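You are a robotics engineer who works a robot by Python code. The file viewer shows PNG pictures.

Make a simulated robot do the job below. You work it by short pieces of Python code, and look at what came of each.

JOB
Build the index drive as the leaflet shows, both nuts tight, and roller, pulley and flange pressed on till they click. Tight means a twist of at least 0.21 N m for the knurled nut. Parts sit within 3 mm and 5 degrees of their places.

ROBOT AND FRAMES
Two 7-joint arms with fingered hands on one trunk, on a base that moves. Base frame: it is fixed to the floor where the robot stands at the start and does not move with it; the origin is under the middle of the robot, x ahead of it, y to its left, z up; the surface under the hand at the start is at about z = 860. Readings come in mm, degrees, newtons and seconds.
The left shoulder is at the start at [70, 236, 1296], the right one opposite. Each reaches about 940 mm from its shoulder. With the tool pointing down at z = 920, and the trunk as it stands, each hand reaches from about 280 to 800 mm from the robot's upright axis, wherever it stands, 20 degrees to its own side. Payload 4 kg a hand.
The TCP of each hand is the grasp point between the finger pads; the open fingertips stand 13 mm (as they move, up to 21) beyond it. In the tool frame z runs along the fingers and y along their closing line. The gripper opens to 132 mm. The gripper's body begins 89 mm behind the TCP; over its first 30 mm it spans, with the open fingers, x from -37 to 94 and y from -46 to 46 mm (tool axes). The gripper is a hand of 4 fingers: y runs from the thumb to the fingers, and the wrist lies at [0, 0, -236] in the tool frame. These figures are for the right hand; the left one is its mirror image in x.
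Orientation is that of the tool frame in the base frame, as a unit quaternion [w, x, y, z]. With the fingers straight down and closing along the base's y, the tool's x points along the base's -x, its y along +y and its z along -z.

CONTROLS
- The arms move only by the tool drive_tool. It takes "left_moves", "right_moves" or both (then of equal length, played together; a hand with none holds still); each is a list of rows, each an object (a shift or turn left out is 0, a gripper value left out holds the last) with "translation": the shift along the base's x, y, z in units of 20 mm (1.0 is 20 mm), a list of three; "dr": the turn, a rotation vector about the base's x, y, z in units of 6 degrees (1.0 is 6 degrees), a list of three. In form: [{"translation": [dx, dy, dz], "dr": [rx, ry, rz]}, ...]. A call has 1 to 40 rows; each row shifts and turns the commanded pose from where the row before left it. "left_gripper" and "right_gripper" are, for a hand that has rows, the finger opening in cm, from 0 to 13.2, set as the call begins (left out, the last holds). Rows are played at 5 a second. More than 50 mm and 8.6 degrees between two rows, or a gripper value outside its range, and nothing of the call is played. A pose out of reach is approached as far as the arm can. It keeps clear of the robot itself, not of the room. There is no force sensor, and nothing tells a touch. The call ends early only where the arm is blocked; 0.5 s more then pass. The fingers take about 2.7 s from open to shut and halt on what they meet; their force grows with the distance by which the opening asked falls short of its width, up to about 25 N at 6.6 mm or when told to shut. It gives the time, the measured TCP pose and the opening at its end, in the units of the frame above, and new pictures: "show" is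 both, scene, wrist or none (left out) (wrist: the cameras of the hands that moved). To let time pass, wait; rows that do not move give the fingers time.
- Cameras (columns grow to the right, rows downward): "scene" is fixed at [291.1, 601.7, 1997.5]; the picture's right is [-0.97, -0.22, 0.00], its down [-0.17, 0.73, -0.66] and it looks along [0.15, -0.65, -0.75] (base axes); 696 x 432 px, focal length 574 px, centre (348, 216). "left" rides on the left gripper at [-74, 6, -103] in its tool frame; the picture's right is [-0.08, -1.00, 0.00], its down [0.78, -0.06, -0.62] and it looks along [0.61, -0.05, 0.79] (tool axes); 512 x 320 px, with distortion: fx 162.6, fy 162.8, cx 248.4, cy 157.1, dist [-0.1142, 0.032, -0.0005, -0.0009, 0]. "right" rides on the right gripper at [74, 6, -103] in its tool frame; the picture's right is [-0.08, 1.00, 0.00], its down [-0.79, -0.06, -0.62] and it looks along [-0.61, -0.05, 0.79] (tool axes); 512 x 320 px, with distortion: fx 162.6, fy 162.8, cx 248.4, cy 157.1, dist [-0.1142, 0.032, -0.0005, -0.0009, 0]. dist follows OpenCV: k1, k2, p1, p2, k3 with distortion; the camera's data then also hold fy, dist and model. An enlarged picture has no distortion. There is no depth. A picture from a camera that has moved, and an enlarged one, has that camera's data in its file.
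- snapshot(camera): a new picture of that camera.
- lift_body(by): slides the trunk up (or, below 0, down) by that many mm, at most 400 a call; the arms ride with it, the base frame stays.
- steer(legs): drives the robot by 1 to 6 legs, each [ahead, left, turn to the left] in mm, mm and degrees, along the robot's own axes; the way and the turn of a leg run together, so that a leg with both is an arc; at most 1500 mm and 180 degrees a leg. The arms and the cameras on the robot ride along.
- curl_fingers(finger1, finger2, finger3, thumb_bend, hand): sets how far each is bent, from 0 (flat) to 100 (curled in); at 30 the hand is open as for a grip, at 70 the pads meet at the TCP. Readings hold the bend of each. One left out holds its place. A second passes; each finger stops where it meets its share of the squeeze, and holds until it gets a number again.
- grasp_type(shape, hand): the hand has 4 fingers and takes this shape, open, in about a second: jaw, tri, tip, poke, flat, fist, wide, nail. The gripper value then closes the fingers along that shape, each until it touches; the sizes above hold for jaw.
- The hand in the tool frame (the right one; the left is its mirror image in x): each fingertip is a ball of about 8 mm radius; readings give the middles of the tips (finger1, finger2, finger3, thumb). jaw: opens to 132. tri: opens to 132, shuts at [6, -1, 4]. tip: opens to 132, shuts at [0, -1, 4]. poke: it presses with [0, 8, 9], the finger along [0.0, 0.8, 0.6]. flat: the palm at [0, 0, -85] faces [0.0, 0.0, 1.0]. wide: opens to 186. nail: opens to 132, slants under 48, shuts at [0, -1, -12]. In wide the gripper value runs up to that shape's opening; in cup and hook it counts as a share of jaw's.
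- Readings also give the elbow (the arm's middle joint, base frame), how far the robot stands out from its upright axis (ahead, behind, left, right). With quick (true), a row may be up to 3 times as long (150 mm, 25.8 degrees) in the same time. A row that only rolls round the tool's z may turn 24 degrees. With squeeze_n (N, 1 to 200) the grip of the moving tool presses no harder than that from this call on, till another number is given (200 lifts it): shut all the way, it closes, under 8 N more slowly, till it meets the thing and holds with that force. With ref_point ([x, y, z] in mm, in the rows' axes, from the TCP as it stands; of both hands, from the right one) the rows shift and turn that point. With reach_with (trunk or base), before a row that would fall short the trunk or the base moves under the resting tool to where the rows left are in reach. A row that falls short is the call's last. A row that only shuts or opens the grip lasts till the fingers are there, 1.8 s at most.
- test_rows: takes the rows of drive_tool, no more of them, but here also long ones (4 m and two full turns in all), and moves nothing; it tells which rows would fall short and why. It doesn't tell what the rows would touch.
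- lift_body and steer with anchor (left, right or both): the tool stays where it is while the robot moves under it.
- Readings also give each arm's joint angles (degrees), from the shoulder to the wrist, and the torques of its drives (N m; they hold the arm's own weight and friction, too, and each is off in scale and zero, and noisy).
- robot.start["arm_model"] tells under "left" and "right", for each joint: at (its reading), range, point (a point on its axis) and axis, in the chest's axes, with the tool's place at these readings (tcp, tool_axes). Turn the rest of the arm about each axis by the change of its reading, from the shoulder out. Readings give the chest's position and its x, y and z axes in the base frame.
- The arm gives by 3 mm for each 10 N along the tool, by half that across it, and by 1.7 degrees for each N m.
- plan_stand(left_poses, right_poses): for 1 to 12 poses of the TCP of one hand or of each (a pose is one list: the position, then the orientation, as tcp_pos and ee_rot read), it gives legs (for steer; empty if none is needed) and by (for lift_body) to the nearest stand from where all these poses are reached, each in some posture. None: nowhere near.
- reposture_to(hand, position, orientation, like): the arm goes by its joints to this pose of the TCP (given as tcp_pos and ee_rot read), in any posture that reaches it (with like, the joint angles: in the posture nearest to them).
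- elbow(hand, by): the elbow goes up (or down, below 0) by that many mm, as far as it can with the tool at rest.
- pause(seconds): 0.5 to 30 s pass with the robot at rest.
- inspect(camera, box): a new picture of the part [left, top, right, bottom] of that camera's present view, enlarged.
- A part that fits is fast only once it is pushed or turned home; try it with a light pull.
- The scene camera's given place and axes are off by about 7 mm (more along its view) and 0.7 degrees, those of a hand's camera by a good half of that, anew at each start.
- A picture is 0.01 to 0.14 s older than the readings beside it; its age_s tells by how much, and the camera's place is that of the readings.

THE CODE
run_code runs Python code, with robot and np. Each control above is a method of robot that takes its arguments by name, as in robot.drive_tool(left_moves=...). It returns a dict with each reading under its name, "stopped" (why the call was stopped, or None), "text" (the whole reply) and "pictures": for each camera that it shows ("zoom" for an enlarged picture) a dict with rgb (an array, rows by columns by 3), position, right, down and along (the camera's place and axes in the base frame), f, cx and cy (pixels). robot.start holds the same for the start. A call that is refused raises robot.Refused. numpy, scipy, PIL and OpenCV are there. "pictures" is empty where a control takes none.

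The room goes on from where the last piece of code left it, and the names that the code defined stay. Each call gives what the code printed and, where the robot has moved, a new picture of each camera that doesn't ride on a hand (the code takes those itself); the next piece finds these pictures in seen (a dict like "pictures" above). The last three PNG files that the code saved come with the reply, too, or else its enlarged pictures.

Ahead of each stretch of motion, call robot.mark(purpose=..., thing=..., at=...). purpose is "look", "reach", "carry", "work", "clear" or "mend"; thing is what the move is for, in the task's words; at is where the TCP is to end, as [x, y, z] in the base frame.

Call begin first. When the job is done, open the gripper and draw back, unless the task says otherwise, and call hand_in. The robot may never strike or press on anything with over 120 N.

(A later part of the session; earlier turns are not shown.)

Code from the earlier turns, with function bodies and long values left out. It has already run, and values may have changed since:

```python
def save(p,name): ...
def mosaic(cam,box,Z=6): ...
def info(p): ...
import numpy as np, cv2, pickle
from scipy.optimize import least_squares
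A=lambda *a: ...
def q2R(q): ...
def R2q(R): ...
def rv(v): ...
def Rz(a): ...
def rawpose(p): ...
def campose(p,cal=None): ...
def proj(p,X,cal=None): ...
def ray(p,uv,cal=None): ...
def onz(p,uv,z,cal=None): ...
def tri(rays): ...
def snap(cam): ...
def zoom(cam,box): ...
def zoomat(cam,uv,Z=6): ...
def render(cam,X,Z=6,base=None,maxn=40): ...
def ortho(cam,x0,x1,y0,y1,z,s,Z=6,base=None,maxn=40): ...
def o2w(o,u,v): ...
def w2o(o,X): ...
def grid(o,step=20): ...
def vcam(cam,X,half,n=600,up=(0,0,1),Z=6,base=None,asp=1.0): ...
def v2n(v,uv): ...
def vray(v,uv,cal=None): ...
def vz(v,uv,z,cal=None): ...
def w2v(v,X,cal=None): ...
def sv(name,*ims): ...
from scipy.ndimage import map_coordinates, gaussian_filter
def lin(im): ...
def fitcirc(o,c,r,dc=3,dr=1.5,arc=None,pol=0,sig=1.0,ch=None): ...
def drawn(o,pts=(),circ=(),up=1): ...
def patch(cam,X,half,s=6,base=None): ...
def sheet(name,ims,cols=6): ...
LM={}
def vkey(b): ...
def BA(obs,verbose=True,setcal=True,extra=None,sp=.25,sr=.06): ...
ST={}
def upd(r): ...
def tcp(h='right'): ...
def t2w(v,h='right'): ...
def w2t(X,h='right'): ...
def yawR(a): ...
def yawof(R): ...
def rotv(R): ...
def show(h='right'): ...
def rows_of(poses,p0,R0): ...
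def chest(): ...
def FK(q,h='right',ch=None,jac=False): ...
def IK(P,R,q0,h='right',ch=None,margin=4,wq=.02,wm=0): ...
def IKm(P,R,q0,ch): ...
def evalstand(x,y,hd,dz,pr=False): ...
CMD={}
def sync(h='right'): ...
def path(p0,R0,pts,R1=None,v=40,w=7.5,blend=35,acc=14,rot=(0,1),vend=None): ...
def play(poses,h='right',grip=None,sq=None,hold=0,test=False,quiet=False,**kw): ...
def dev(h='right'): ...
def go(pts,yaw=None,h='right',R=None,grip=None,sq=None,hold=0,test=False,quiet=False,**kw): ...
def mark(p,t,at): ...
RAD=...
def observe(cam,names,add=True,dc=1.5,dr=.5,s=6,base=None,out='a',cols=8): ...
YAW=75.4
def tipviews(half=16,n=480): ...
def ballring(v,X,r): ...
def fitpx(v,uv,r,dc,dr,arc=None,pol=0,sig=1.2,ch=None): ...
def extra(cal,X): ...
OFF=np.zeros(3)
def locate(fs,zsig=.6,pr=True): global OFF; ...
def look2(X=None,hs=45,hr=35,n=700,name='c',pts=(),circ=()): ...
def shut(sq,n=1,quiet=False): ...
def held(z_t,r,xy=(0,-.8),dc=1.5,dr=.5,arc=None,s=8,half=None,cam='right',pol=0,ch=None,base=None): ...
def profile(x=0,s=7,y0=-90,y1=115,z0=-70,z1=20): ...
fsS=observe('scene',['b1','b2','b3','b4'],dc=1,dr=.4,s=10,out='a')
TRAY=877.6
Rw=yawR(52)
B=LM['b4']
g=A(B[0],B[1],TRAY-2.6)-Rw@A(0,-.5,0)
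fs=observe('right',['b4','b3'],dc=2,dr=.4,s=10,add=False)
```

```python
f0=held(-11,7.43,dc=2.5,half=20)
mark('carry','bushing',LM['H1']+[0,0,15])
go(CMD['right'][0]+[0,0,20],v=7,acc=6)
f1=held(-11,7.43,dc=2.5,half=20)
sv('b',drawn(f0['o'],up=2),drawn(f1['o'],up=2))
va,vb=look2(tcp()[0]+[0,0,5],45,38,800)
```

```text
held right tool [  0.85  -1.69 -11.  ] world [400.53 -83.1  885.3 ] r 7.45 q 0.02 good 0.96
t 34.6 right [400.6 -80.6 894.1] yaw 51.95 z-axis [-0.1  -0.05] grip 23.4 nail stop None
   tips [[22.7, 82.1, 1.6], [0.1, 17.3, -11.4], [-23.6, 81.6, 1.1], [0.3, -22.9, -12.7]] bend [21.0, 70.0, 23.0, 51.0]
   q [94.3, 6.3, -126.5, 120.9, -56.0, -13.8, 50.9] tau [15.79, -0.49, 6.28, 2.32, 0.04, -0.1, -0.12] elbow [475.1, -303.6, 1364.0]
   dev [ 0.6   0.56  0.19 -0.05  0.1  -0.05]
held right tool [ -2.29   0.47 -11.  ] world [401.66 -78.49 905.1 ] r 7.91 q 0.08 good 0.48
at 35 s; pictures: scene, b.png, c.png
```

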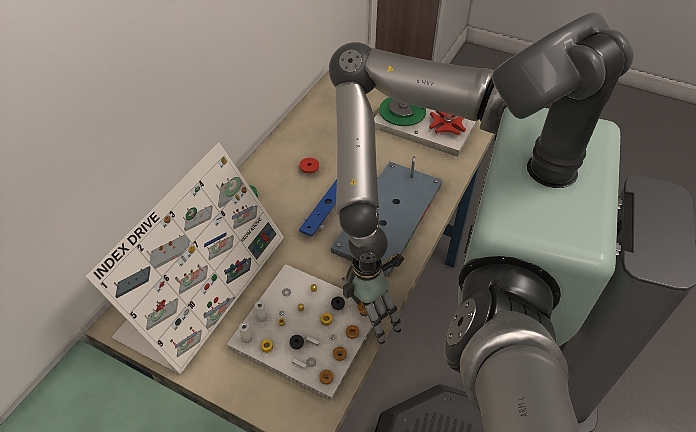

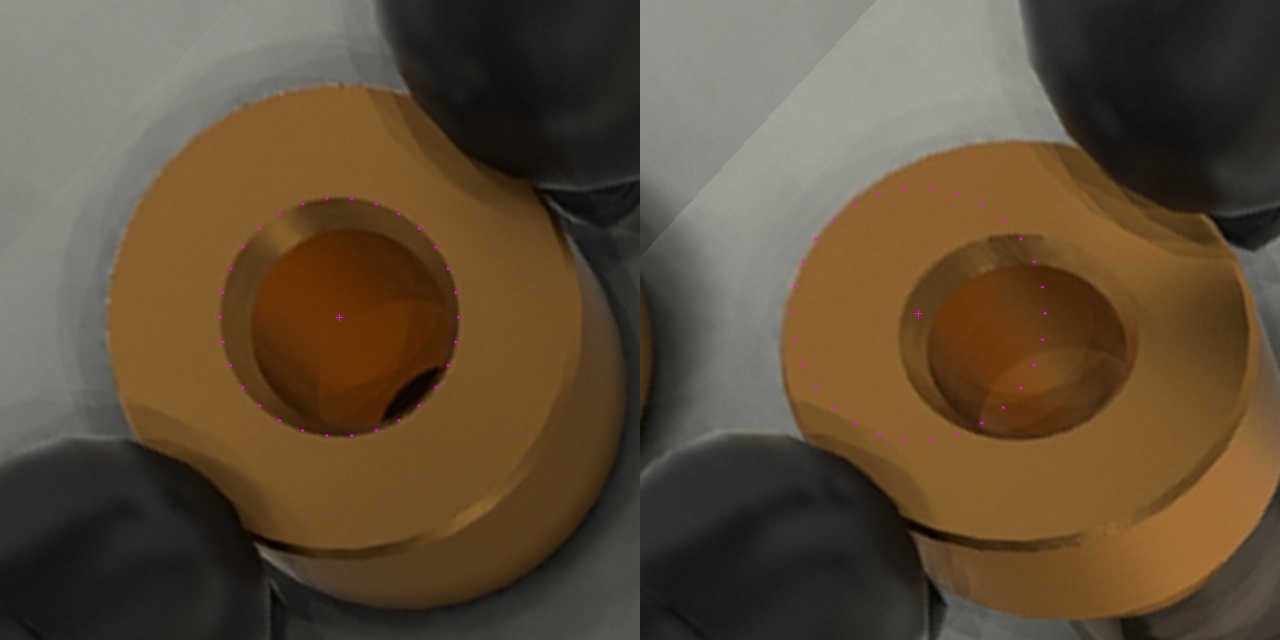

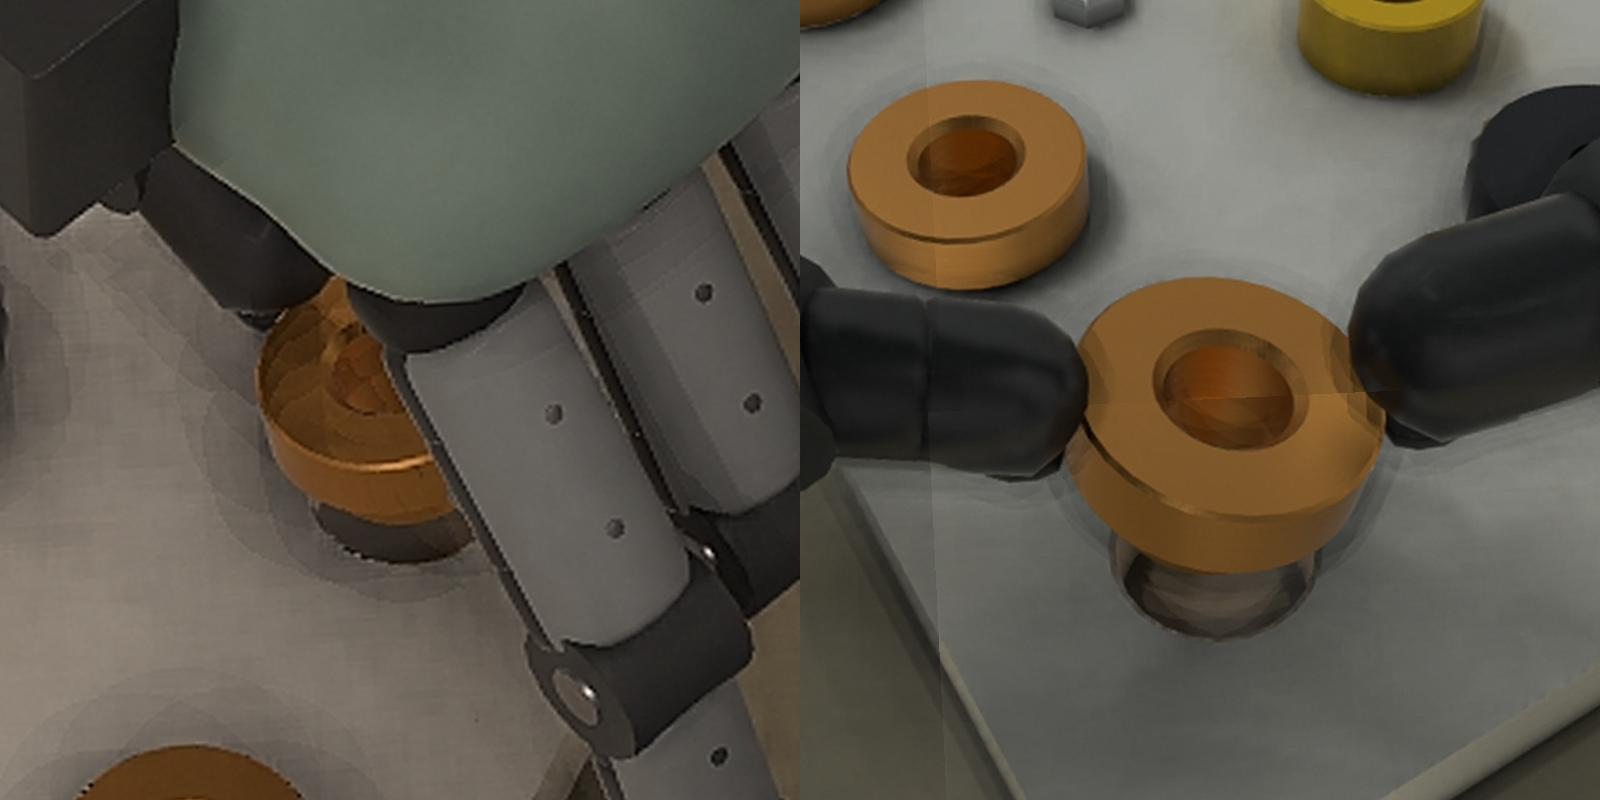

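```python
lib9=r'''
def tiltR(t): return rv([-t[1],t[0],0])      # t: lean of the axis towards +x, +y in degrees
def cpts(X,Rm,r,h,side,C,arc=None,step=4.):
    a=np.radians(np.arange(0,360,step)); e=np.stack([np.cos(a),np.sin(a),0*a],-1)@Rm.T
    d=C-X; d=d-Rm[:,2]*(d@Rm[:,2]); d/=np.linalg.norm(d); c=e@d
    m={'all':c>-2,'near':c>.25,'far':c<-.25,'nearn':c>.6,'farn':c<-.6,'ns':abs(c)>.55}[side]
    return a[m]
def fit3d(views,circles,X,t=(0,0),free='xyzab',ws=(1.2,.7,.4,.3),rfree=(),hfree=(),pr=True,mask=None,prior=None):
    """circles: (r,h,side[,views]); X centre at h=0; lean t"""
    G=[]
    for v in views:
        im=gaussian_filter(lin(v['rgb']),(1.3,1.3,0)); gy,gx=np.gradient(im,axis=(0,1)); G.append((gx,gy))
    x=np.r_[X,t,[c[0] for c in circles],[c[1] for c in circles]].astype(float); nc=len(circles); x00=x.copy()
    idx=['xyzab'.index(c) for c in free]+[5+i for i in rfree]+[5+nc+i for i in hfree]
    def P(x,ci,a):
        return x[:3]+np.stack([x[5+ci]*np.cos(a),x[5+ci]*np.sin(a),0*a+x[5+nc+ci]],-1)@tiltR(x[3:5]).T
    for w in ws:
        M=[]
        for vi,v in enumerate(views):
            C=campose(v['base'])[0]; k=v['k'] if 'k' in v else 1/v['s']
            for ci,c in enumerate(circles):
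                if len(c)>3 and vi not in c[3]: continue
                a=cpts(x[:3],tiltR(x[3:5]),c[0],c[1],c[2],C); uv=w2v(v,P(x,ci,a)); tg=w2v(v,P(x,ci,a+.01))-uv
                n=np.stack([tg[:,1],-tg[:,0]],-1); n/=np.linalg.norm(n,axis=1,keepdims=True)
                s=np.arange(-w/k,w/k+.01,.2)[:,None]; u=uv[:,0]+s*n[:,0]-.5; vv=uv[:,1]+s*n[:,1]-.5
                g=np.linalg.norm(np.stack([map_coordinates(G[vi][0][...,j],[vv,u],order=1)*n[:,0]+map_coordinates(G[vi][1][...,j],[vv,u],order=1)*n[:,1] for j in range(3)],-1),axis=-1)
                j=g.argmax(0); gm=g.max(0); ok=(j>0)&(j<len(s)-1)&(gm>.006)
                if mask is not None: ok&=mask(vi,P(x,ci,a),uv)
                M.append((vi,ci,a[ok],(uv+s[j]*n)[ok],n[ok],k))
        def f(y):
            z=x.copy(); z[idx]=y
            out=np.concatenate([((w2v(views[vi],P(z,ci,a))-e)*n).sum(1)*k for vi,ci,a,e,n,k in M])
            return out if prior is None else np.r_[out,(z[:5]-x00[:5])/A(prior)*.05]
        s=least_squares(f,x[idx],loss='cauchy',f_scale=max(.05,w/6)); x[idx]=s.x
    for vi,v in enumerate(views): v['edges']=np.vstack([m[3] for m in M if m[0]==vi]+[np.zeros((0,2))])
    cs=[(x[:3]+tiltR(x[3:5])[:,2]*x[5+nc+i],x[5+i],tiltR(x[3:5])) for i in range(nc)]
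    if pr: print('fit',x[:3],'lean',x[3:5],'r',x[5:5+nc],'h',x[5+nc:],'q %.3f n %d'%(np.median(abs(s.fun)),len(s.fun)))
    return dict(X=x[:3].copy(),t=x[3:5].copy(),cs=cs,r=x[5:5+nc],h=x[5+nc:],ax=tiltR(x[3:5])[:,2])
def drawf(v,*fs):
    im=drawn(dict(v,fits=[]),circ=[c for f in fs for c in f['cs']])
    return im
'''
open('lib9.py','w').write(lib9); exec(lib9)
b=snap('right')
v3=vcam('right',LM['b3']+[0,0,-3],20,500,base=b); s3=vcam('scene',LM['b3']+[0,0,-3],20,500)
BUSH=[(7.43,0,'all'),(14.3,0,'near'),(15,-.7,'all'),(15,-8,'nearn'),(6.2,-1.2,'far')]
f=fit3d([v3],BUSH,LM['b3']+[-1,2,0],free='xy',rfree=[0,1,2,4],hfree=[2,3,4],ws=(1,.5,.3,.3))
g=fit3d([s3],BUSH,LM['b3'],free='xy',rfree=[0,1,2,4],hfree=[2,3,4],ws=(.5,.3,.3))
vh=vcam('right',t2w([0,-2,-7]),22,500,base=b)
best=[]
for tl in (10,15,20):
    ff=fit3d([vh],BUSH,t2w([1.2,-2.5,-9.5]),t=tl*A(.79,-.62),ws=(1.5,1,.5,.3,.3)); best.append(ff)
sheet('a',[drawf(v3,f),drawf(s3,g)]+[drawf(vh,ff) for ff in best],3)
```

```text
fit [414.91 -26.05 885.79] lean [0. 0.] r [ 7.32 14.36 14.36 15.    7.32] h [ 0.    0.   -0.08 -6.98 -0.  ] q 0.027 n 194
fit [415.68 -25.88 885.79] lean [0. 0.] r [ 7.42 14.45 14.82 15.    6.43] h [ 0.    0.   -0.83 -8.28 -1.82] q 0.038 n 267
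fit [401.89 -83.37 902.21] lean [ 9.14 -4.87] r [ 7.43 14.3  15.   15.    6.2 ] h [ 0.   0.  -0.7 -8.  -1.2] q 0.036 n 245
fit [401.89 -83.36 902.2 ] lean [ 9.12 -4.84] r [ 7.43 14.3  15.   15.    6.2 ] h [ 0.   0.  -0.7 -8.  -1.2] q 0.038 n 245
fit [401.89 -83.37 902.22] lean [ 9.14 -4.86] r [ 7.43 14.3  15.   15.    6.2 ] h [ 0.   0.  -0.7 -8.  -1.2] q 0.038 n 245
at 35 s; pictures: a.png
```

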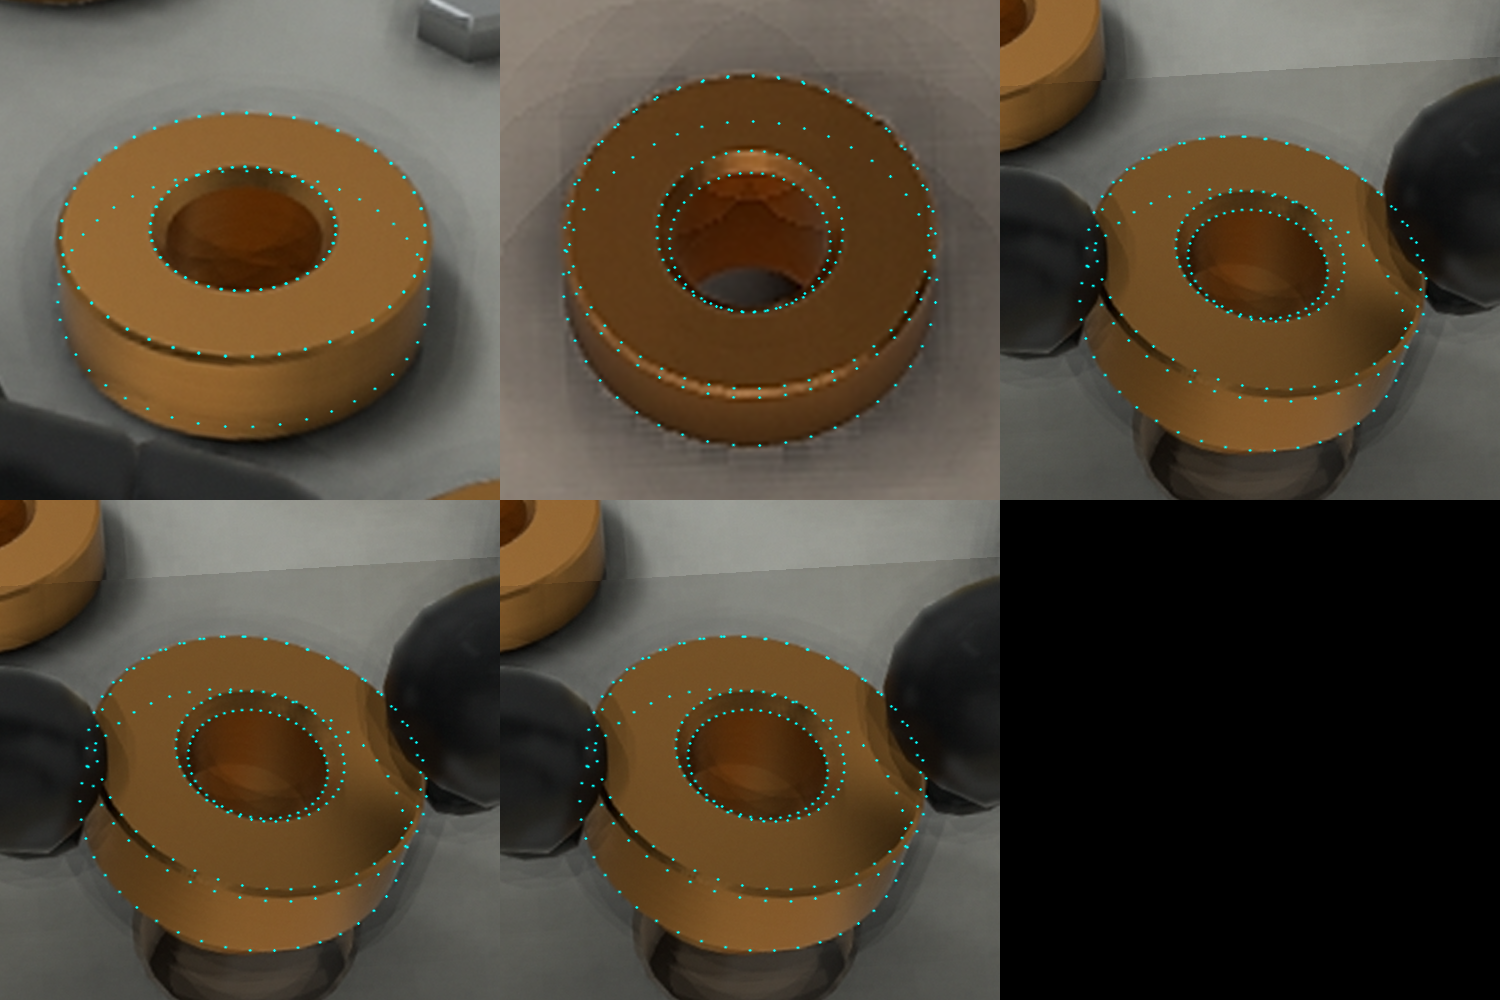

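```python
BUSH=[(7.43,0,'all'),(14.4,0,'all'),(15,-.7,'nearn'),(15,-8.1,'nearn')]
def infit(circ,Xt,t=(0,0),half=22,ws=(1.5,1,.5,.3,.3),scene=False,free='xyzab',name='a',dz=-3,prior=None):
    b=snap('right'); X=t2w(Xt); vs=[vcam('right',X+[0,0,dz],half,600,base=b)]
    if scene: vs.append(vcam('scene',X+[0,0,dz],half,600))
    f=fit3d(vs[:1],circ,X,t,ws=ws,free=free,prior=prior); f['tool']=w2t(f['X']); f['axt']=f['ax']@tcp()[1]; f['v']=vs
    print('   in tool',f['tool'],'lean in tool',np.degrees(f['axt'][:2])); sv(name,*[drawf(v,f) for v in vs]); return f
upd(robot.pause(seconds=2)); show()
f=infit(BUSH,[1.4,-2.7,-8.1],(9,-4.9))
```

```text
t 36.6 right [400.5 -81.  894. ] yaw 51.95 z-axis [-0.1  -0.05] grip 23.4 nail stop None
   tips [[22.7, 82.1, 1.6], [0.1, 17.3, -11.4], [-23.6, 81.6, 1.1], [0.3, -22.9, -12.7]] bend [21.0, 70.0, 23.0, 51.0]
   q [94.3, 6.3, -126.6, 120.9, -56.0, -13.8, 50.9] tau [15.46, -0.69, 6.73, 2.46, 0.01, 0.0, 0.03] elbow [474.0, -304.1, 1367.4]
fit [401.73 -83.71 902.08] lean [ 9.54 -4.73] r [ 7.43 14.4  15.   15.  ] h [ 0.   0.  -0.7 -8.1] q 0.036 n 211
   in tool [ 1.39 -2.63 -8.08] lean in tool [ -2.05 -10.32]
at 37 s; pictures: scene, a.png
```

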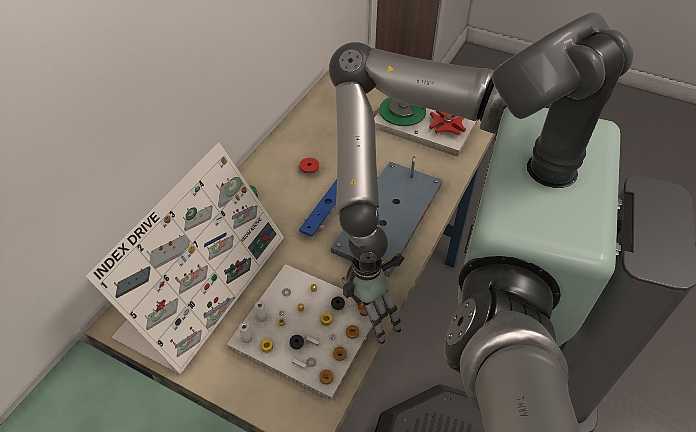

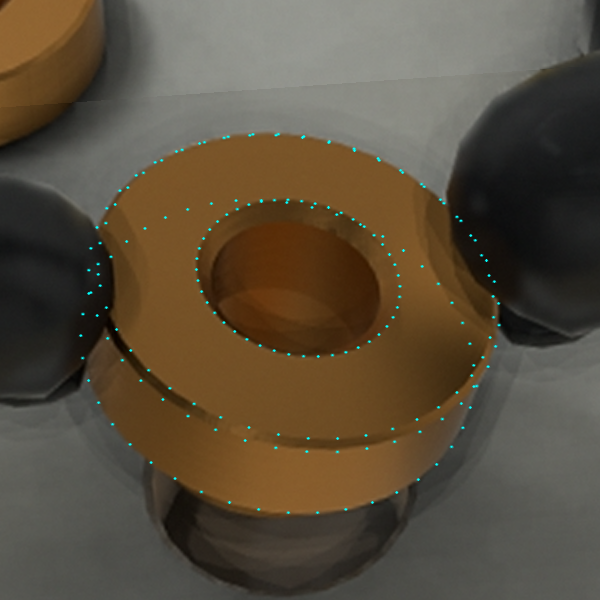

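```python
r=upd(robot.curl_fingers(finger1=0,finger3=0,hand='right')); show(); print(r['text'][:200])
f=infit(BUSH,[1.4,-2.7,-8.1],(9,-4.9),half=28)
```

```text
t 37.6 right [400.5 -81.  894. ] yaw 51.95 z-axis [-0.1  -0.05] grip 103.3 fingers stop None
   tips [[22.8, 93.4, -4.0], [0.1, 17.3, -11.4], [-22.9, 91.2, -4.0], [0.3, -22.9, -12.7]] bend [11.0, 70.0, 13.0, 51.0]
   q [94.3, 6.3, -126.6, 120.9, -56.0, -13.8, 50.9] tau [15.09, -0.53, 6.8, 2.09, -0.04, 0.02, -0.03] elbow [474.0, -304.1, 1367.4]
time: 37.6
left_tcp_pos: [441.0, 514.2, 1158.8]
left_ee_rot: [0.0, -0.122, 0.992, -0.001]
left_grip_width: 132.2
left_shape: jaw
left_bend: [30.0, 30.0, 30.0, 30.0]
left_fingertips: [[-23.3, 74.1, 4.3
fit [401.97 -83.82 901.82] lean [ 9.91 -5.5 ] r [ 7.43 14.4  15.   15.  ] h [ 0.   0.  -0.7 -8.1] q 0.041 n 214
   in tool [ 1.32 -2.89 -7.82] lean in tool [ -1.67 -11.07]
at 38 s; pictures: scene, a.png
```

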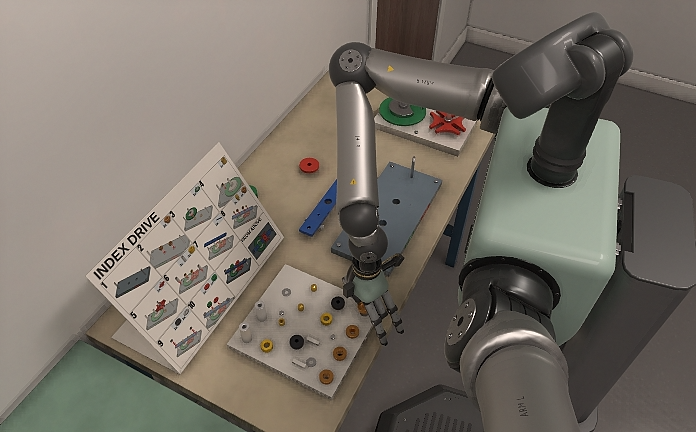

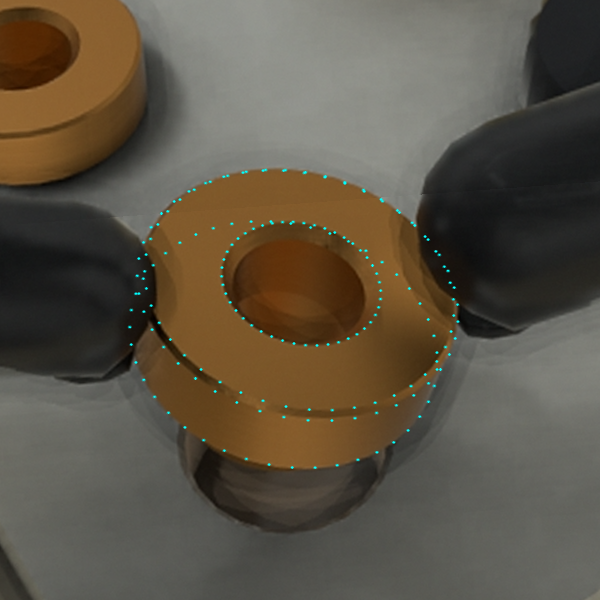

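```python
p=CMD['right'][0].copy(); mark('mend','bushing',p+[0,.7,-14])
go(p+[0,.7,-14],v=6,acc=5)
play([CMD['right']],grip=38,sq=5,hold=2)
fs=observe('right',['b4','b3'],dc=2.5,dr=.4,s=10,add=False)
va,vb=look2(tcp()[0]+[0,0,5],45,38,800)
```

```text
t 38.7 right [400.9 -78.8 879.9] yaw 51.95 z-axis [-0.1  -0.05] grip 103.9 fingers stop None
   tips [[22.8, 93.4, -4.0], [0.1, 17.3, -11.4], [-22.6, 93.1, -4.7], [0.3, -22.9, -12.7]] bend [11.0, 70.0, 12.0, 50.0]
   q [92.6, 5.9, -127.5, 119.2, -55.3, -14.9, 49.8] tau [15.27, -1.53, 7.58, 2.54, 0.22, -0.04, -0.01] elbow [473.9, -302.1, 1358.7]
   dev [ 0.9   1.66 -0.01 -0.05  0.1  -0.05]
t 40.5 right [400.7 -78.4 879.9] yaw 51.95 z-axis [-0.1  -0.05] grip 38.3 nail stop None
   tips [[23.5, 100.8, -8.9], [1.0, 27.2, -10.2], [-23.0, 101.9, -11.7], [0.2, -28.6, -11.8]] bend [3.0, 63.0, 1.0, 45.0]
   q [92.5, 5.9, -127.5, 119.2, -55.3, -15.0, 49.8] tau [15.22, -1.2, 6.51, 2.48, 0.01, -0.04, -0.05] elbow [473.9, -302.1, 1358.7]
   dev [ 0.7   2.06 -0.01 -0.05  0.1  -0.05]
b4 right [401.21 -81.87 885.77] d [-0.15  1.41] r 7.43 q 0.01 good 0.85
b3 right [415.7  -24.4  885.79] d [0.02 1.47] r 7.37 q 0.03 good 1.00
at 41 s; pictures: scene, a.png, c.png
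```

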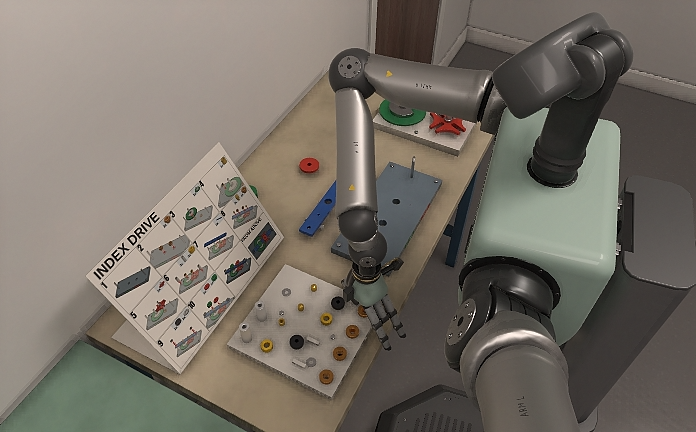

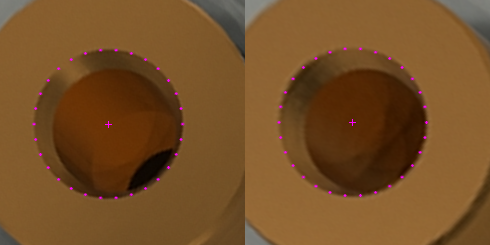

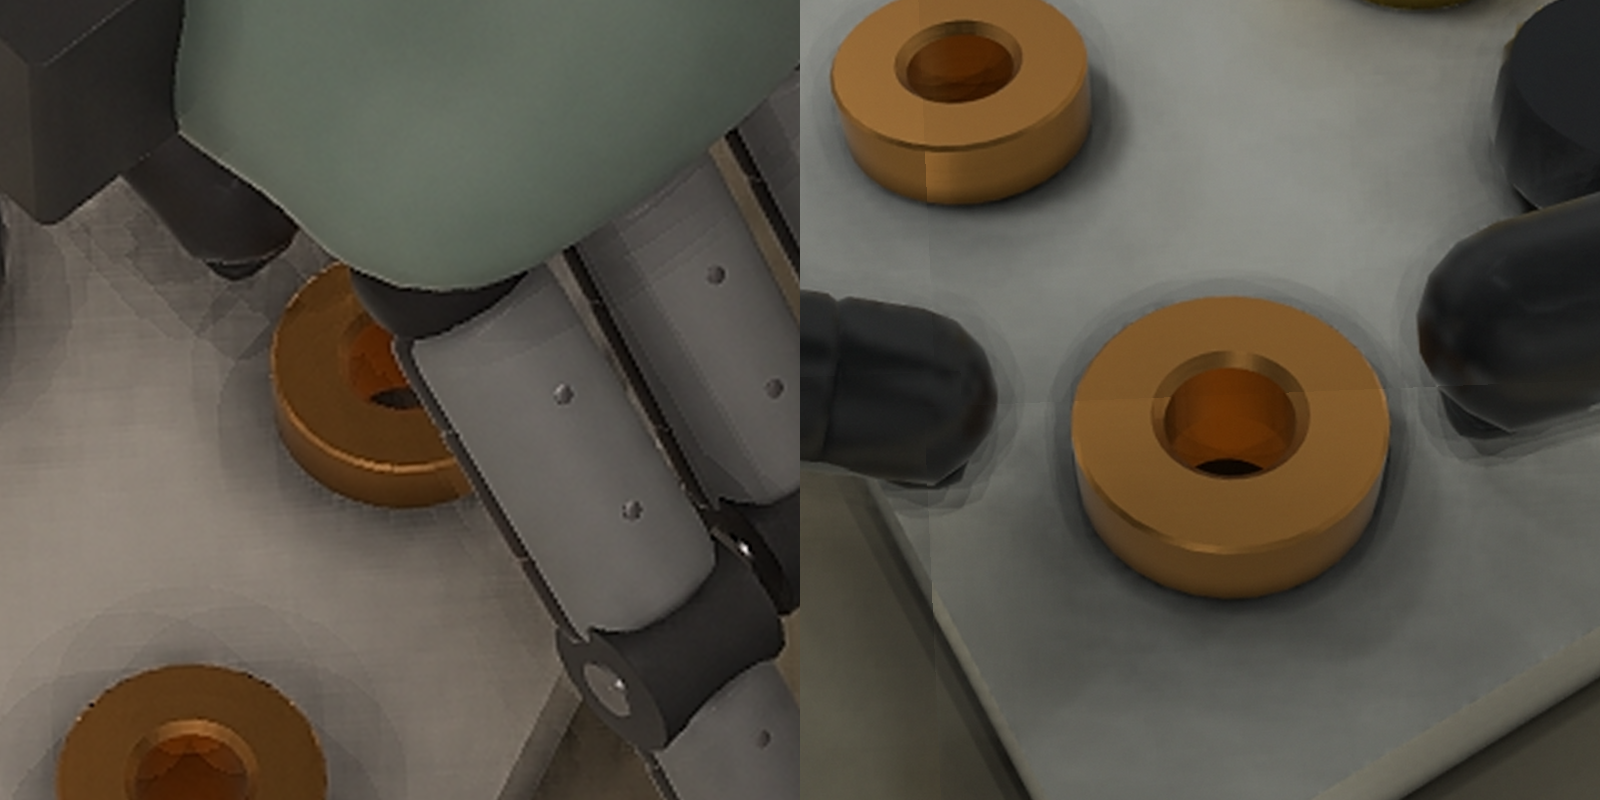

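```python
LOG=[]
def rel(Xr,want):
    """shift that puts the point Xr (as seen now) at the tool's xy want"""
    p,R=tcp(); d=A(Xr)-(p+R@A(want[0],want[1],0)); d[2]=0; return d
d=rel(fs['b4']['P'],(0,-1)); print(d)
p=CMD['right'][0]+d; mark('mend','bushing',[p[0],p[1],871])
go([[p[0],p[1],876],[p[0],p[1],871]],v=3,acc=3,blend=2)
fs=observe('right',['b4','b3'],dc=2.5,dr=.4,s=10,add=False); print(w2t(fs['b4']['P']))
f=infit(BUSH,w2t(fs['b4']['P']),free='xyz',half=36)
```

```text
[-0.28 -2.86  0.  ]
t 42.0 right [400.6 -83.1 872.8] yaw 51.95 z-axis [0. 0.] grip 39.1 nail stop None
   tips [[22.5, 99.8, -9.4], [1.0, 27.2, -10.2], [-23.0, 101.9, -11.7], [0.4, -28.9, -13.2]] bend [3.0, 63.0, 1.0, 45.0]
   q [91.7, 6.2, -128.3, 118.5, -54.7, -15.7, 48.7] tau [14.51, -0.69, 5.64, 1.72, 0.0, 0.09, 0.0] elbow [473.7, -303.3, 1347.1]
   dev [ 0.88  0.21  1.8   0.    0.   -0.05]
b4 right [399.87 -81.29 885.77] d [-1.49  2.  ] r 7.43 q 0.02 good 0.97
b3 right [414.44 -23.67 885.79] d [-1.24  2.2 ] r 7.38 q 0.03 good 0.99
[ -0.98   1.69 -12.97]
fit [399.85 -81.34 885.89] lean [0. 0.] r [ 7.43 14.4  15.   15.  ] h [ 0.   0.  -0.7 -8.1] q 0.036 n 217
   in tool [ -0.92   1.67 -13.09] lean in tool [0. 0.]
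at 42 s; pictures: scene, a.png
```

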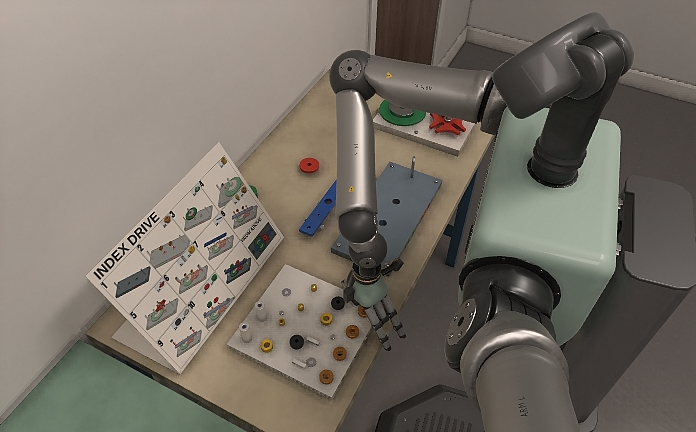

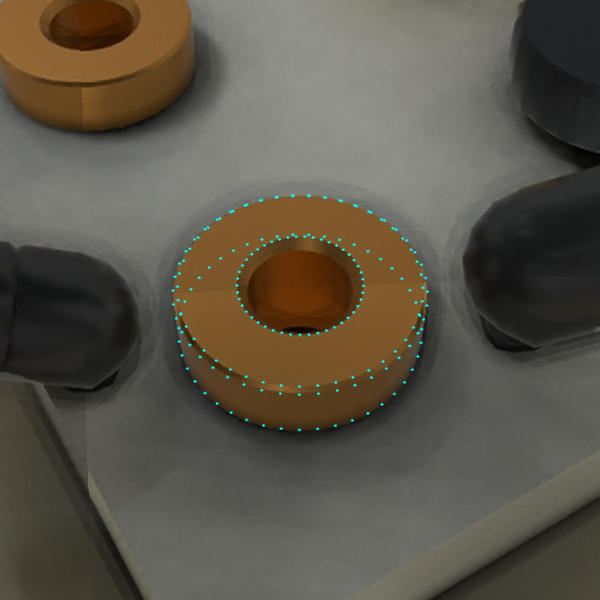

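```python
shut(5,3)
f=infit(BUSH,[-.9,1.6,-13],half=30,name='b')
mark('carry','bushing',LM['H1']+[0,0,15])
go(CMD['right'][0]+[0,0,22],v=7,acc=6)
f=infit(BUSH,[-.9,0.5,-12],half=30,ws=(2.5,1.5,1,.5,.3,.3)); print(ST['chest position'],ST['robot x, y, heading'])
```

```text
t 43.1 right [399.  -83.6 872.2] yaw 51.95 z-axis [0. 0.] grip 28.3 nail stop None
   tips [[23.4, 97.6, -7.8], [-0.5, 20.8, -12.5], [-23.2, 100.7, -11.3], [-0.1, -24.1, -12.6]] bend [4.0, 68.0, 2.0, 50.0]
   q [91.6, 6.2, -128.3, 118.5, -54.7, -15.8, 48.7] tau [14.16, -0.93, 5.32, 1.54, -0.19, -0.17, -0.07] elbow [472.2, -299.1, 1347.8]
   dev [-0.72 -0.29  1.2   0.    0.   -0.05]
fit [400.85 -82.81 885.83] lean [0.01 0.04] r [ 7.43 14.4  15.   15.  ] h [ 0.   0.  -0.7 -8.1] q 0.035 n 225
   in tool [ -1.76  -0.97 -13.63] lean in tool [-0.04  0.01]
t 44.4 right [400.  -84.  893.1] yaw 51.95 z-axis [0. 0.] grip 23.2 nail stop None
   tips [[22.3, 85.2, -0.4], [0.0, 18.9, -11.6], [-22.6, 82.4, 1.7], [0.1, -23.0, -12.1]] bend [20.0, 69.0, 22.0, 50.0]
   q [93.9, 6.9, -126.4, 121.1, -56.4, -14.2, 50.6] tau [15.99, -0.69, 6.5, 1.66, 0.01, 0.0, -0.04] elbow [474.1, -308.2, 1361.5]
   dev [ 0.28 -0.69  0.1   0.    0.   -0.05]
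fit [401.03 -84.61 903.1 ] lean [10.06 -8.13] r [ 7.43 14.4  15.   15.  ] h [ 0.   0.  -0.7 -8.1] q 0.037 n 213
   in tool [ -0.16  -1.19 -10.  ] lean in tool [  0.21 -12.82]
[88.0, -11.5, 1359.0] [87.9, -12.5, -5.8]
at 44 s; pictures: scene, b.png, a.png
```

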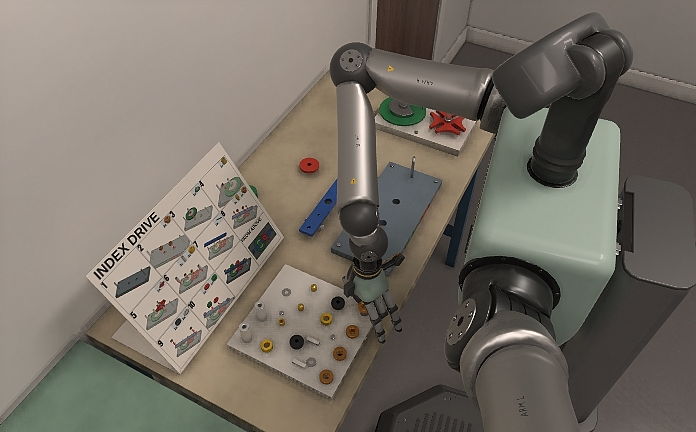

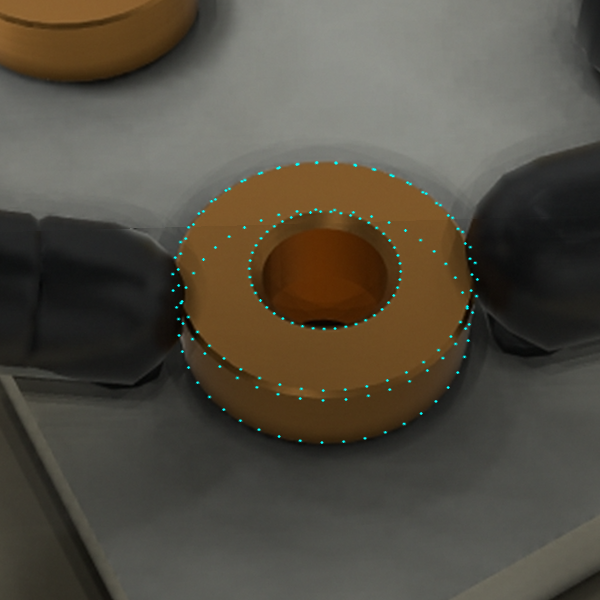

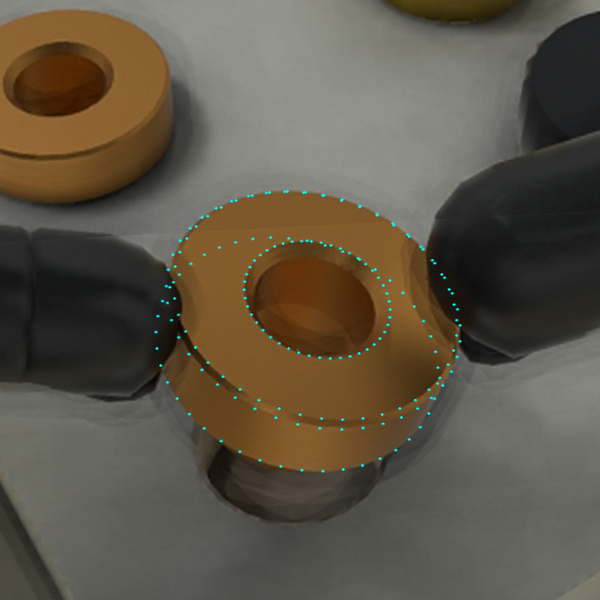

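```python
play([CMD['right']],grip=21.5,sq=200,hold=1)
f=infit(BUSH,f['tool'],f['t'],half=30)
```

```text
t 45.3 right [400.1 -84.  892.9] yaw 51.95 z-axis [-0.1  -0.05] grip 22.5 nail stop None
   tips [[23.9, 83.7, 1.4], [0.0, 18.9, -11.6], [-22.7, 83.4, 1.0], [0.1, -23.0, -12.1]] bend [21.0, 69.0, 21.0, 51.0]
   q [93.9, 6.9, -126.4, 121.0, -56.4, -14.2, 50.5] tau [14.81, -1.39, 6.62, 2.34, -0.06, 0.03, -0.04] elbow [474.1, -308.2, 1361.5]
   dev [ 0.38 -0.69 -0.1  -0.05  0.1  -0.05]
fit [401.08 -84.57 902.52] lean [ 9.42 -7.85] r [ 7.43 14.4  15.   15.  ] h [ 0.   0.  -0.7 -8.1] q 0.039 n 203
   in tool [-0.14 -1.12 -9.62] lean in tool [  0.47 -12.11]
at 45 s; pictures: scene, a.png
```

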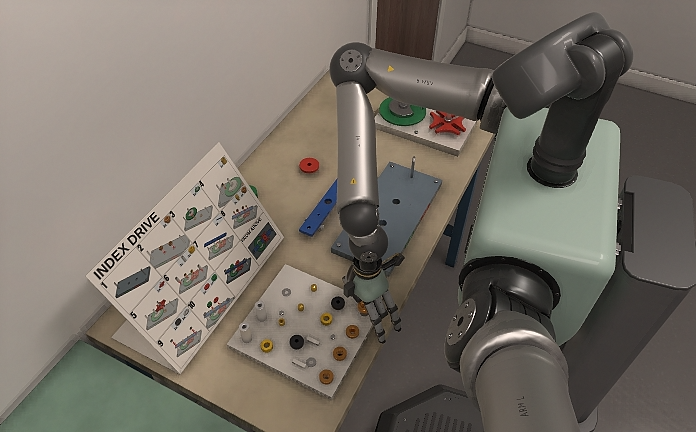

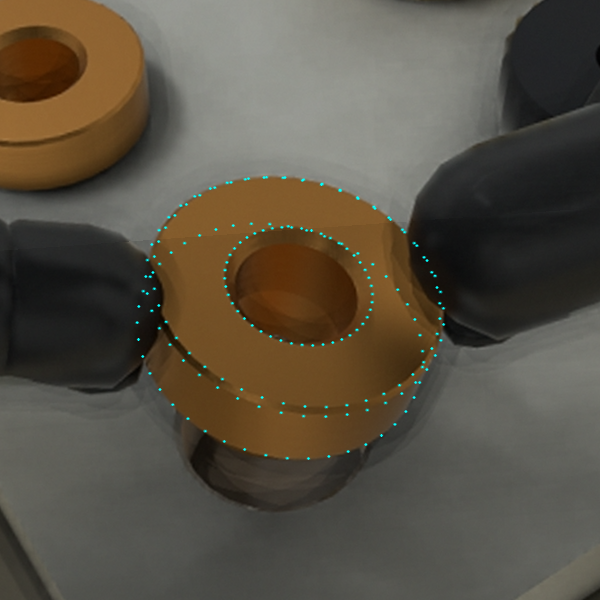

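```python
r=upd(robot.curl_fingers(finger1=0,finger3=0,hand='right')); show()
f=infit(BUSH,f['tool'],f['t'],half=30)
```

```text
t 46.3 right [400.  -84.1 892.8] yaw 51.95 z-axis [-0.1  -0.05] grip 113.0 fingers stop None
   tips [[22.5, 103.5, -13.7], [0.0, 18.9, -11.6], [-21.8, 99.5, -9.1], [0.1, -23.0, -12.1]] bend [1.0, 69.0, 3.0, 51.0]
   q [93.9, 6.9, -126.4, 121.0, -56.4, -14.2, 50.5] tau [15.11, -0.77, 6.87, 2.4, 0.04, -0.03, -0.03] elbow [474.1, -308.2, 1361.5]
fit [401.07 -84.83 902.74] lean [10.35 -8.01] r [ 7.43 14.4  15.   15.  ] h [ 0.   0.  -0.7 -8.1] q 0.041 n 213
   in tool [-0.07 -1.28 -9.94] lean in tool [  0.03 -12.93]
at 46 s; pictures: scene, a.png
```

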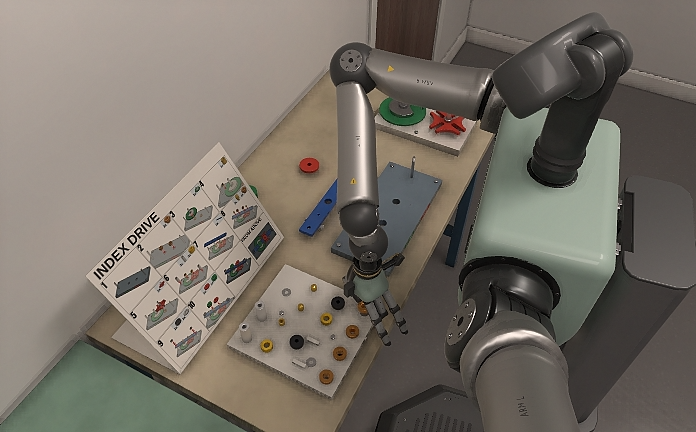

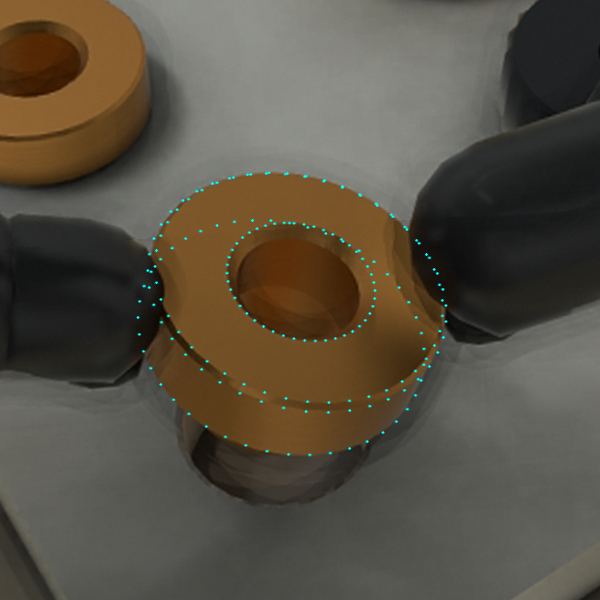

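```python
lib10=r'''
def upright(axt,yaw,frac=1.):
    R=yawR(yaw); a=R@axt; c=np.cross(a,[0,0,1.]); s=np.linalg.norm(c)
    return R if s<1e-9 else rv(c/s*np.degrees(np.arcsin(s))*frac)@R
def perp(v,X):
    C=campose(v['base'])[0]; d=(X-C)/np.linalg.norm(X-C); return np.eye(3)-np.outer(d,d)
def duo(part,pXt,pt,targ,Xt,half=26,cz=None,name='a',wsP=(1.2,.7,.4,.3),wsT=(2.5,1.5,.7,.4,.3),scene=True,maskT=None,maskP=None,freeP='xyzab',n=700,pS=None,tS=None):
    """part (circles, top centre in tool, axis in tool) and target (circles, map place) in both cameras -> part top minus target"""
    b=snap('right'); R=tcp()[1]; X=t2w(pXt); ax=R@pt; t=np.degrees(ax[:2]); Xt=A(Xt)
    c=(X+Xt)/2 if cz is None else A(Xt[0],Xt[1],cz)
    vh=vcam('right',c,half,n,base=b)
    print(' hand part  ',end=''); fp=fit3d([vh],part,X,t,ws=wsP,free=freeP,mask=maskP)
    guess=Xt+tcp()[0]-(CMD['right'][0]+OFF)
    print(' hand target',end=''); ft=fit3d([vh],targ,guess,free='xy',ws=wsT,mask=maskT)
    D1=fp['X']-ft['X']; out=dict(tool=w2t(fp['X']),axt=fp['ax']@R,fp=fp,ft=ft,D=D1,Dh=D1,ax=fp['ax'],vh=vh); ims=[drawf(vh,fp,ft)]
    if scene:
        vs=vcam('scene',c,half,n)
        print(' scene targ ',end=''); gt=fit3d([vs],tS or targ,Xt,free='xy',ws=(.8,.4,.3),mask=maskT)
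        print(' scene part ',end=''); gp=fit3d([vs],pS or part,gt['X']+D1,fp['t'],free='xy',ws=(1.2,.7,.4,.3),mask=maskP)
        D2=gp['X']-gt['X']; P1,P2=perp(vh,fp['X']),perp(vs,gp['X'])
        out['D']=np.linalg.solve(P1+P2+1e-3*np.eye(3),P1@D1+P2@D2+1e-3*D1); out['Ds']=D2; out['gp']=gp; out['gt']=gt; out['vs']=vs; ims.append(drawf(vs,gp,gt))
    T=tcp()[0]+(Xt-ft['X']); LOG.append((ST['time'],CMD['right'][0].copy(),tcp()[0],T,A(ST['right_joint angles'])))
    print(' D hand',D1,'scene',out.get('Ds'),'both',out['D'],'lean',np.degrees(fp['ax'][:2]),'tool',out['tool'],'true-cmd',T-CMD['right'][0]); out['off']=T-CMD['right'][0]
    sv(name,*ims); return out
'''
open('lib10.py','w').write(lib10); exec(lib10)
PLATE=881.6
Rp=upright(f['axt'],YAW,10.5/12.9); H=LM['H1']
g=A(H[0],H[1],PLATE+16+10)-Rp@f['tool']; OFF=np.zeros(3)
p=CMD['right'][0]; mark('carry','bushing',g+[0,0,-15])
pts=[[p[0],p[1]-5,990],[g[0],g[1],990],g]
go(pts,R=Rp,test=True,blend=45,v=32,acc=9,rot=(.1,.8))
go(pts,R=Rp,blend=45,v=32,acc=9,rot=(.1,.8))
HOLE=[(10.25,-.85,'nearn')]
va,vb=look2(A(H[0],H[1],PLATE+14),32,28,700)
```

```text
17 every row is in reach
right fingertips at the last pose, as now bent (base frame): [[302.0, -348.0, 891.0], [388.0, -346.0, 905.0], [318.0, -304.0, 888.0], [428.0, -357.0, 913.0]]
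t 50.9 right [ 407.3 -350.8  898.7] yaw 75.41 z-axis [10.06 -2.75] grip 113.0 fingers stop None
   tips [[22.5, 103.5, -13.7], [0.0, 18.9, -11.6], [-23.2, 100.1, -10.2], [0.1, -23.0, -12.1]] bend [1.0, 69.0, 3.0, 51.0]
   q [89.5, 66.2, -125.5, 132.2, -57.4, -33.3, -23.3] tau [10.13, -0.9, 6.56, 3.46, -0.05, -0.11, -0.07] elbow [256.8, -578.2, 1334.0]
   dev [-0.3   0.43  1.11 -0.07  0.15 -0.01]
at 51 s; pictures: scene, c.png
```

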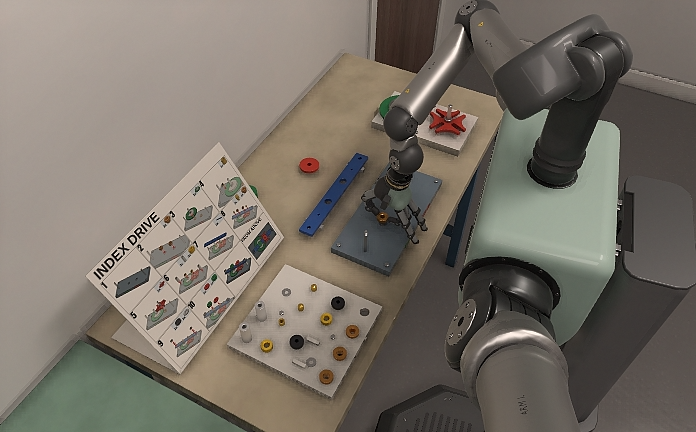

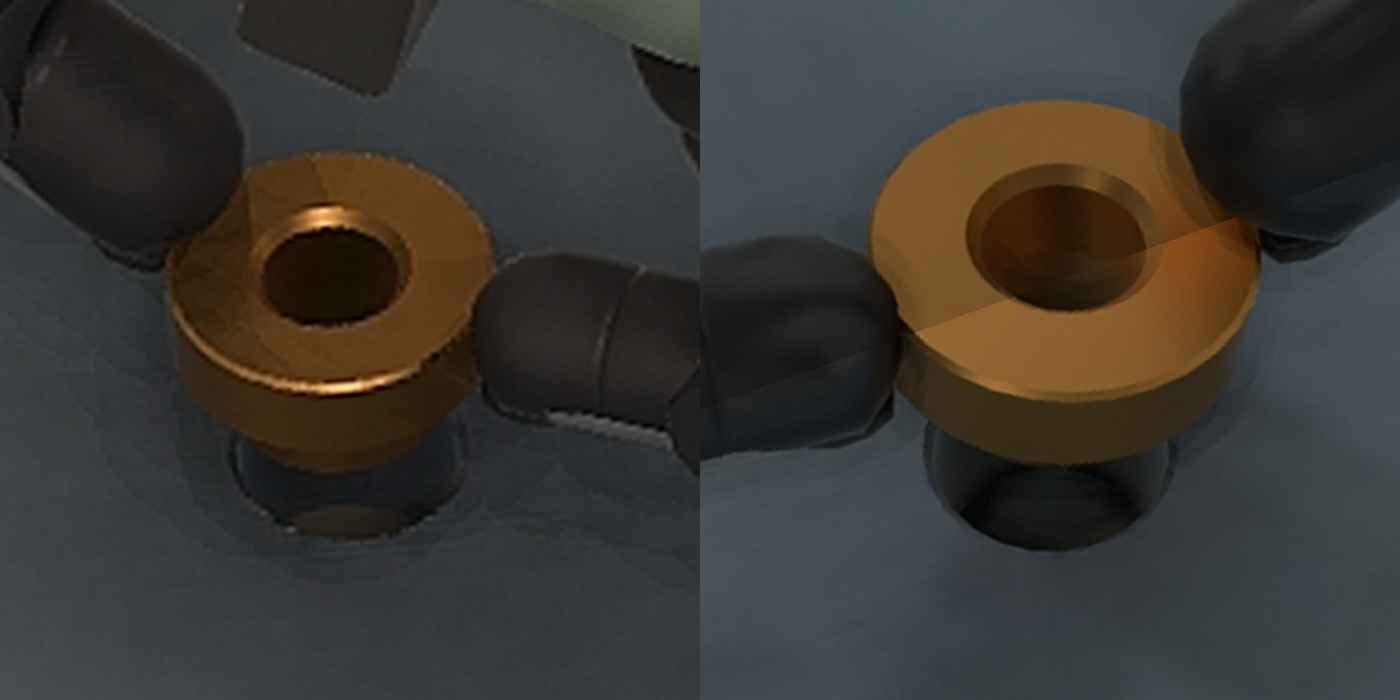

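```python
HOLE=[(10.22,0,'near')]
m=duo(BUSH,f['tool'],f['axt'],HOLE,LM['H1'])
g=fit3d([m['vs']],BUSH[:1]+[(10,-16,'nearn')],m['gp']['X'],m['gp']['t'],free='',hfree=[1],ws=(2,1,.4))
print(ST['chest position'],ST['robot x, y, heading'])
```

```text
hand part  fit [ 409.76 -347.72  903.3 ] lean [ 4.75 -5.09] r [ 7.43 14.4  15.   15.  ] h [ 0.   0.  -0.7 -8.1] q 0.086 n 132
 hand targetfit [ 407.03 -351.22  881.88] lean [0. 0.] r [10.22] h [0.] q 0.039 n 38
 scene targ fit [ 407.22 -350.93  880.77] lean [0. 0.] r [10.22] h [0.] q 0.087 n 33
 scene part fit [ 409.2  -346.34  902.2 ] lean [ 4.75 -5.09] r [ 7.43 14.4  15.   15.  ] h [ 0.   0.  -0.7 -8.1] q 0.132 n 153
 D hand [ 2.73  3.5  21.43] scene [ 1.98  4.59 21.43] both [ 2.49  3.89 20.89] lean [ 4.74 -5.08] tool [-3.59 -2.42 -4.24] true-cmd [-0.27  0.64 -0.  ]
fit [ 409.2  -346.34  902.2 ] lean [ 4.75 -5.09] r [ 7.43 10.  ] h [  0.   -15.94] q 0.185 n 88
[87.7, -12.3, 1355.8] [87.8, -12.5, -5.8]
at 51 s; pictures: a.png
```

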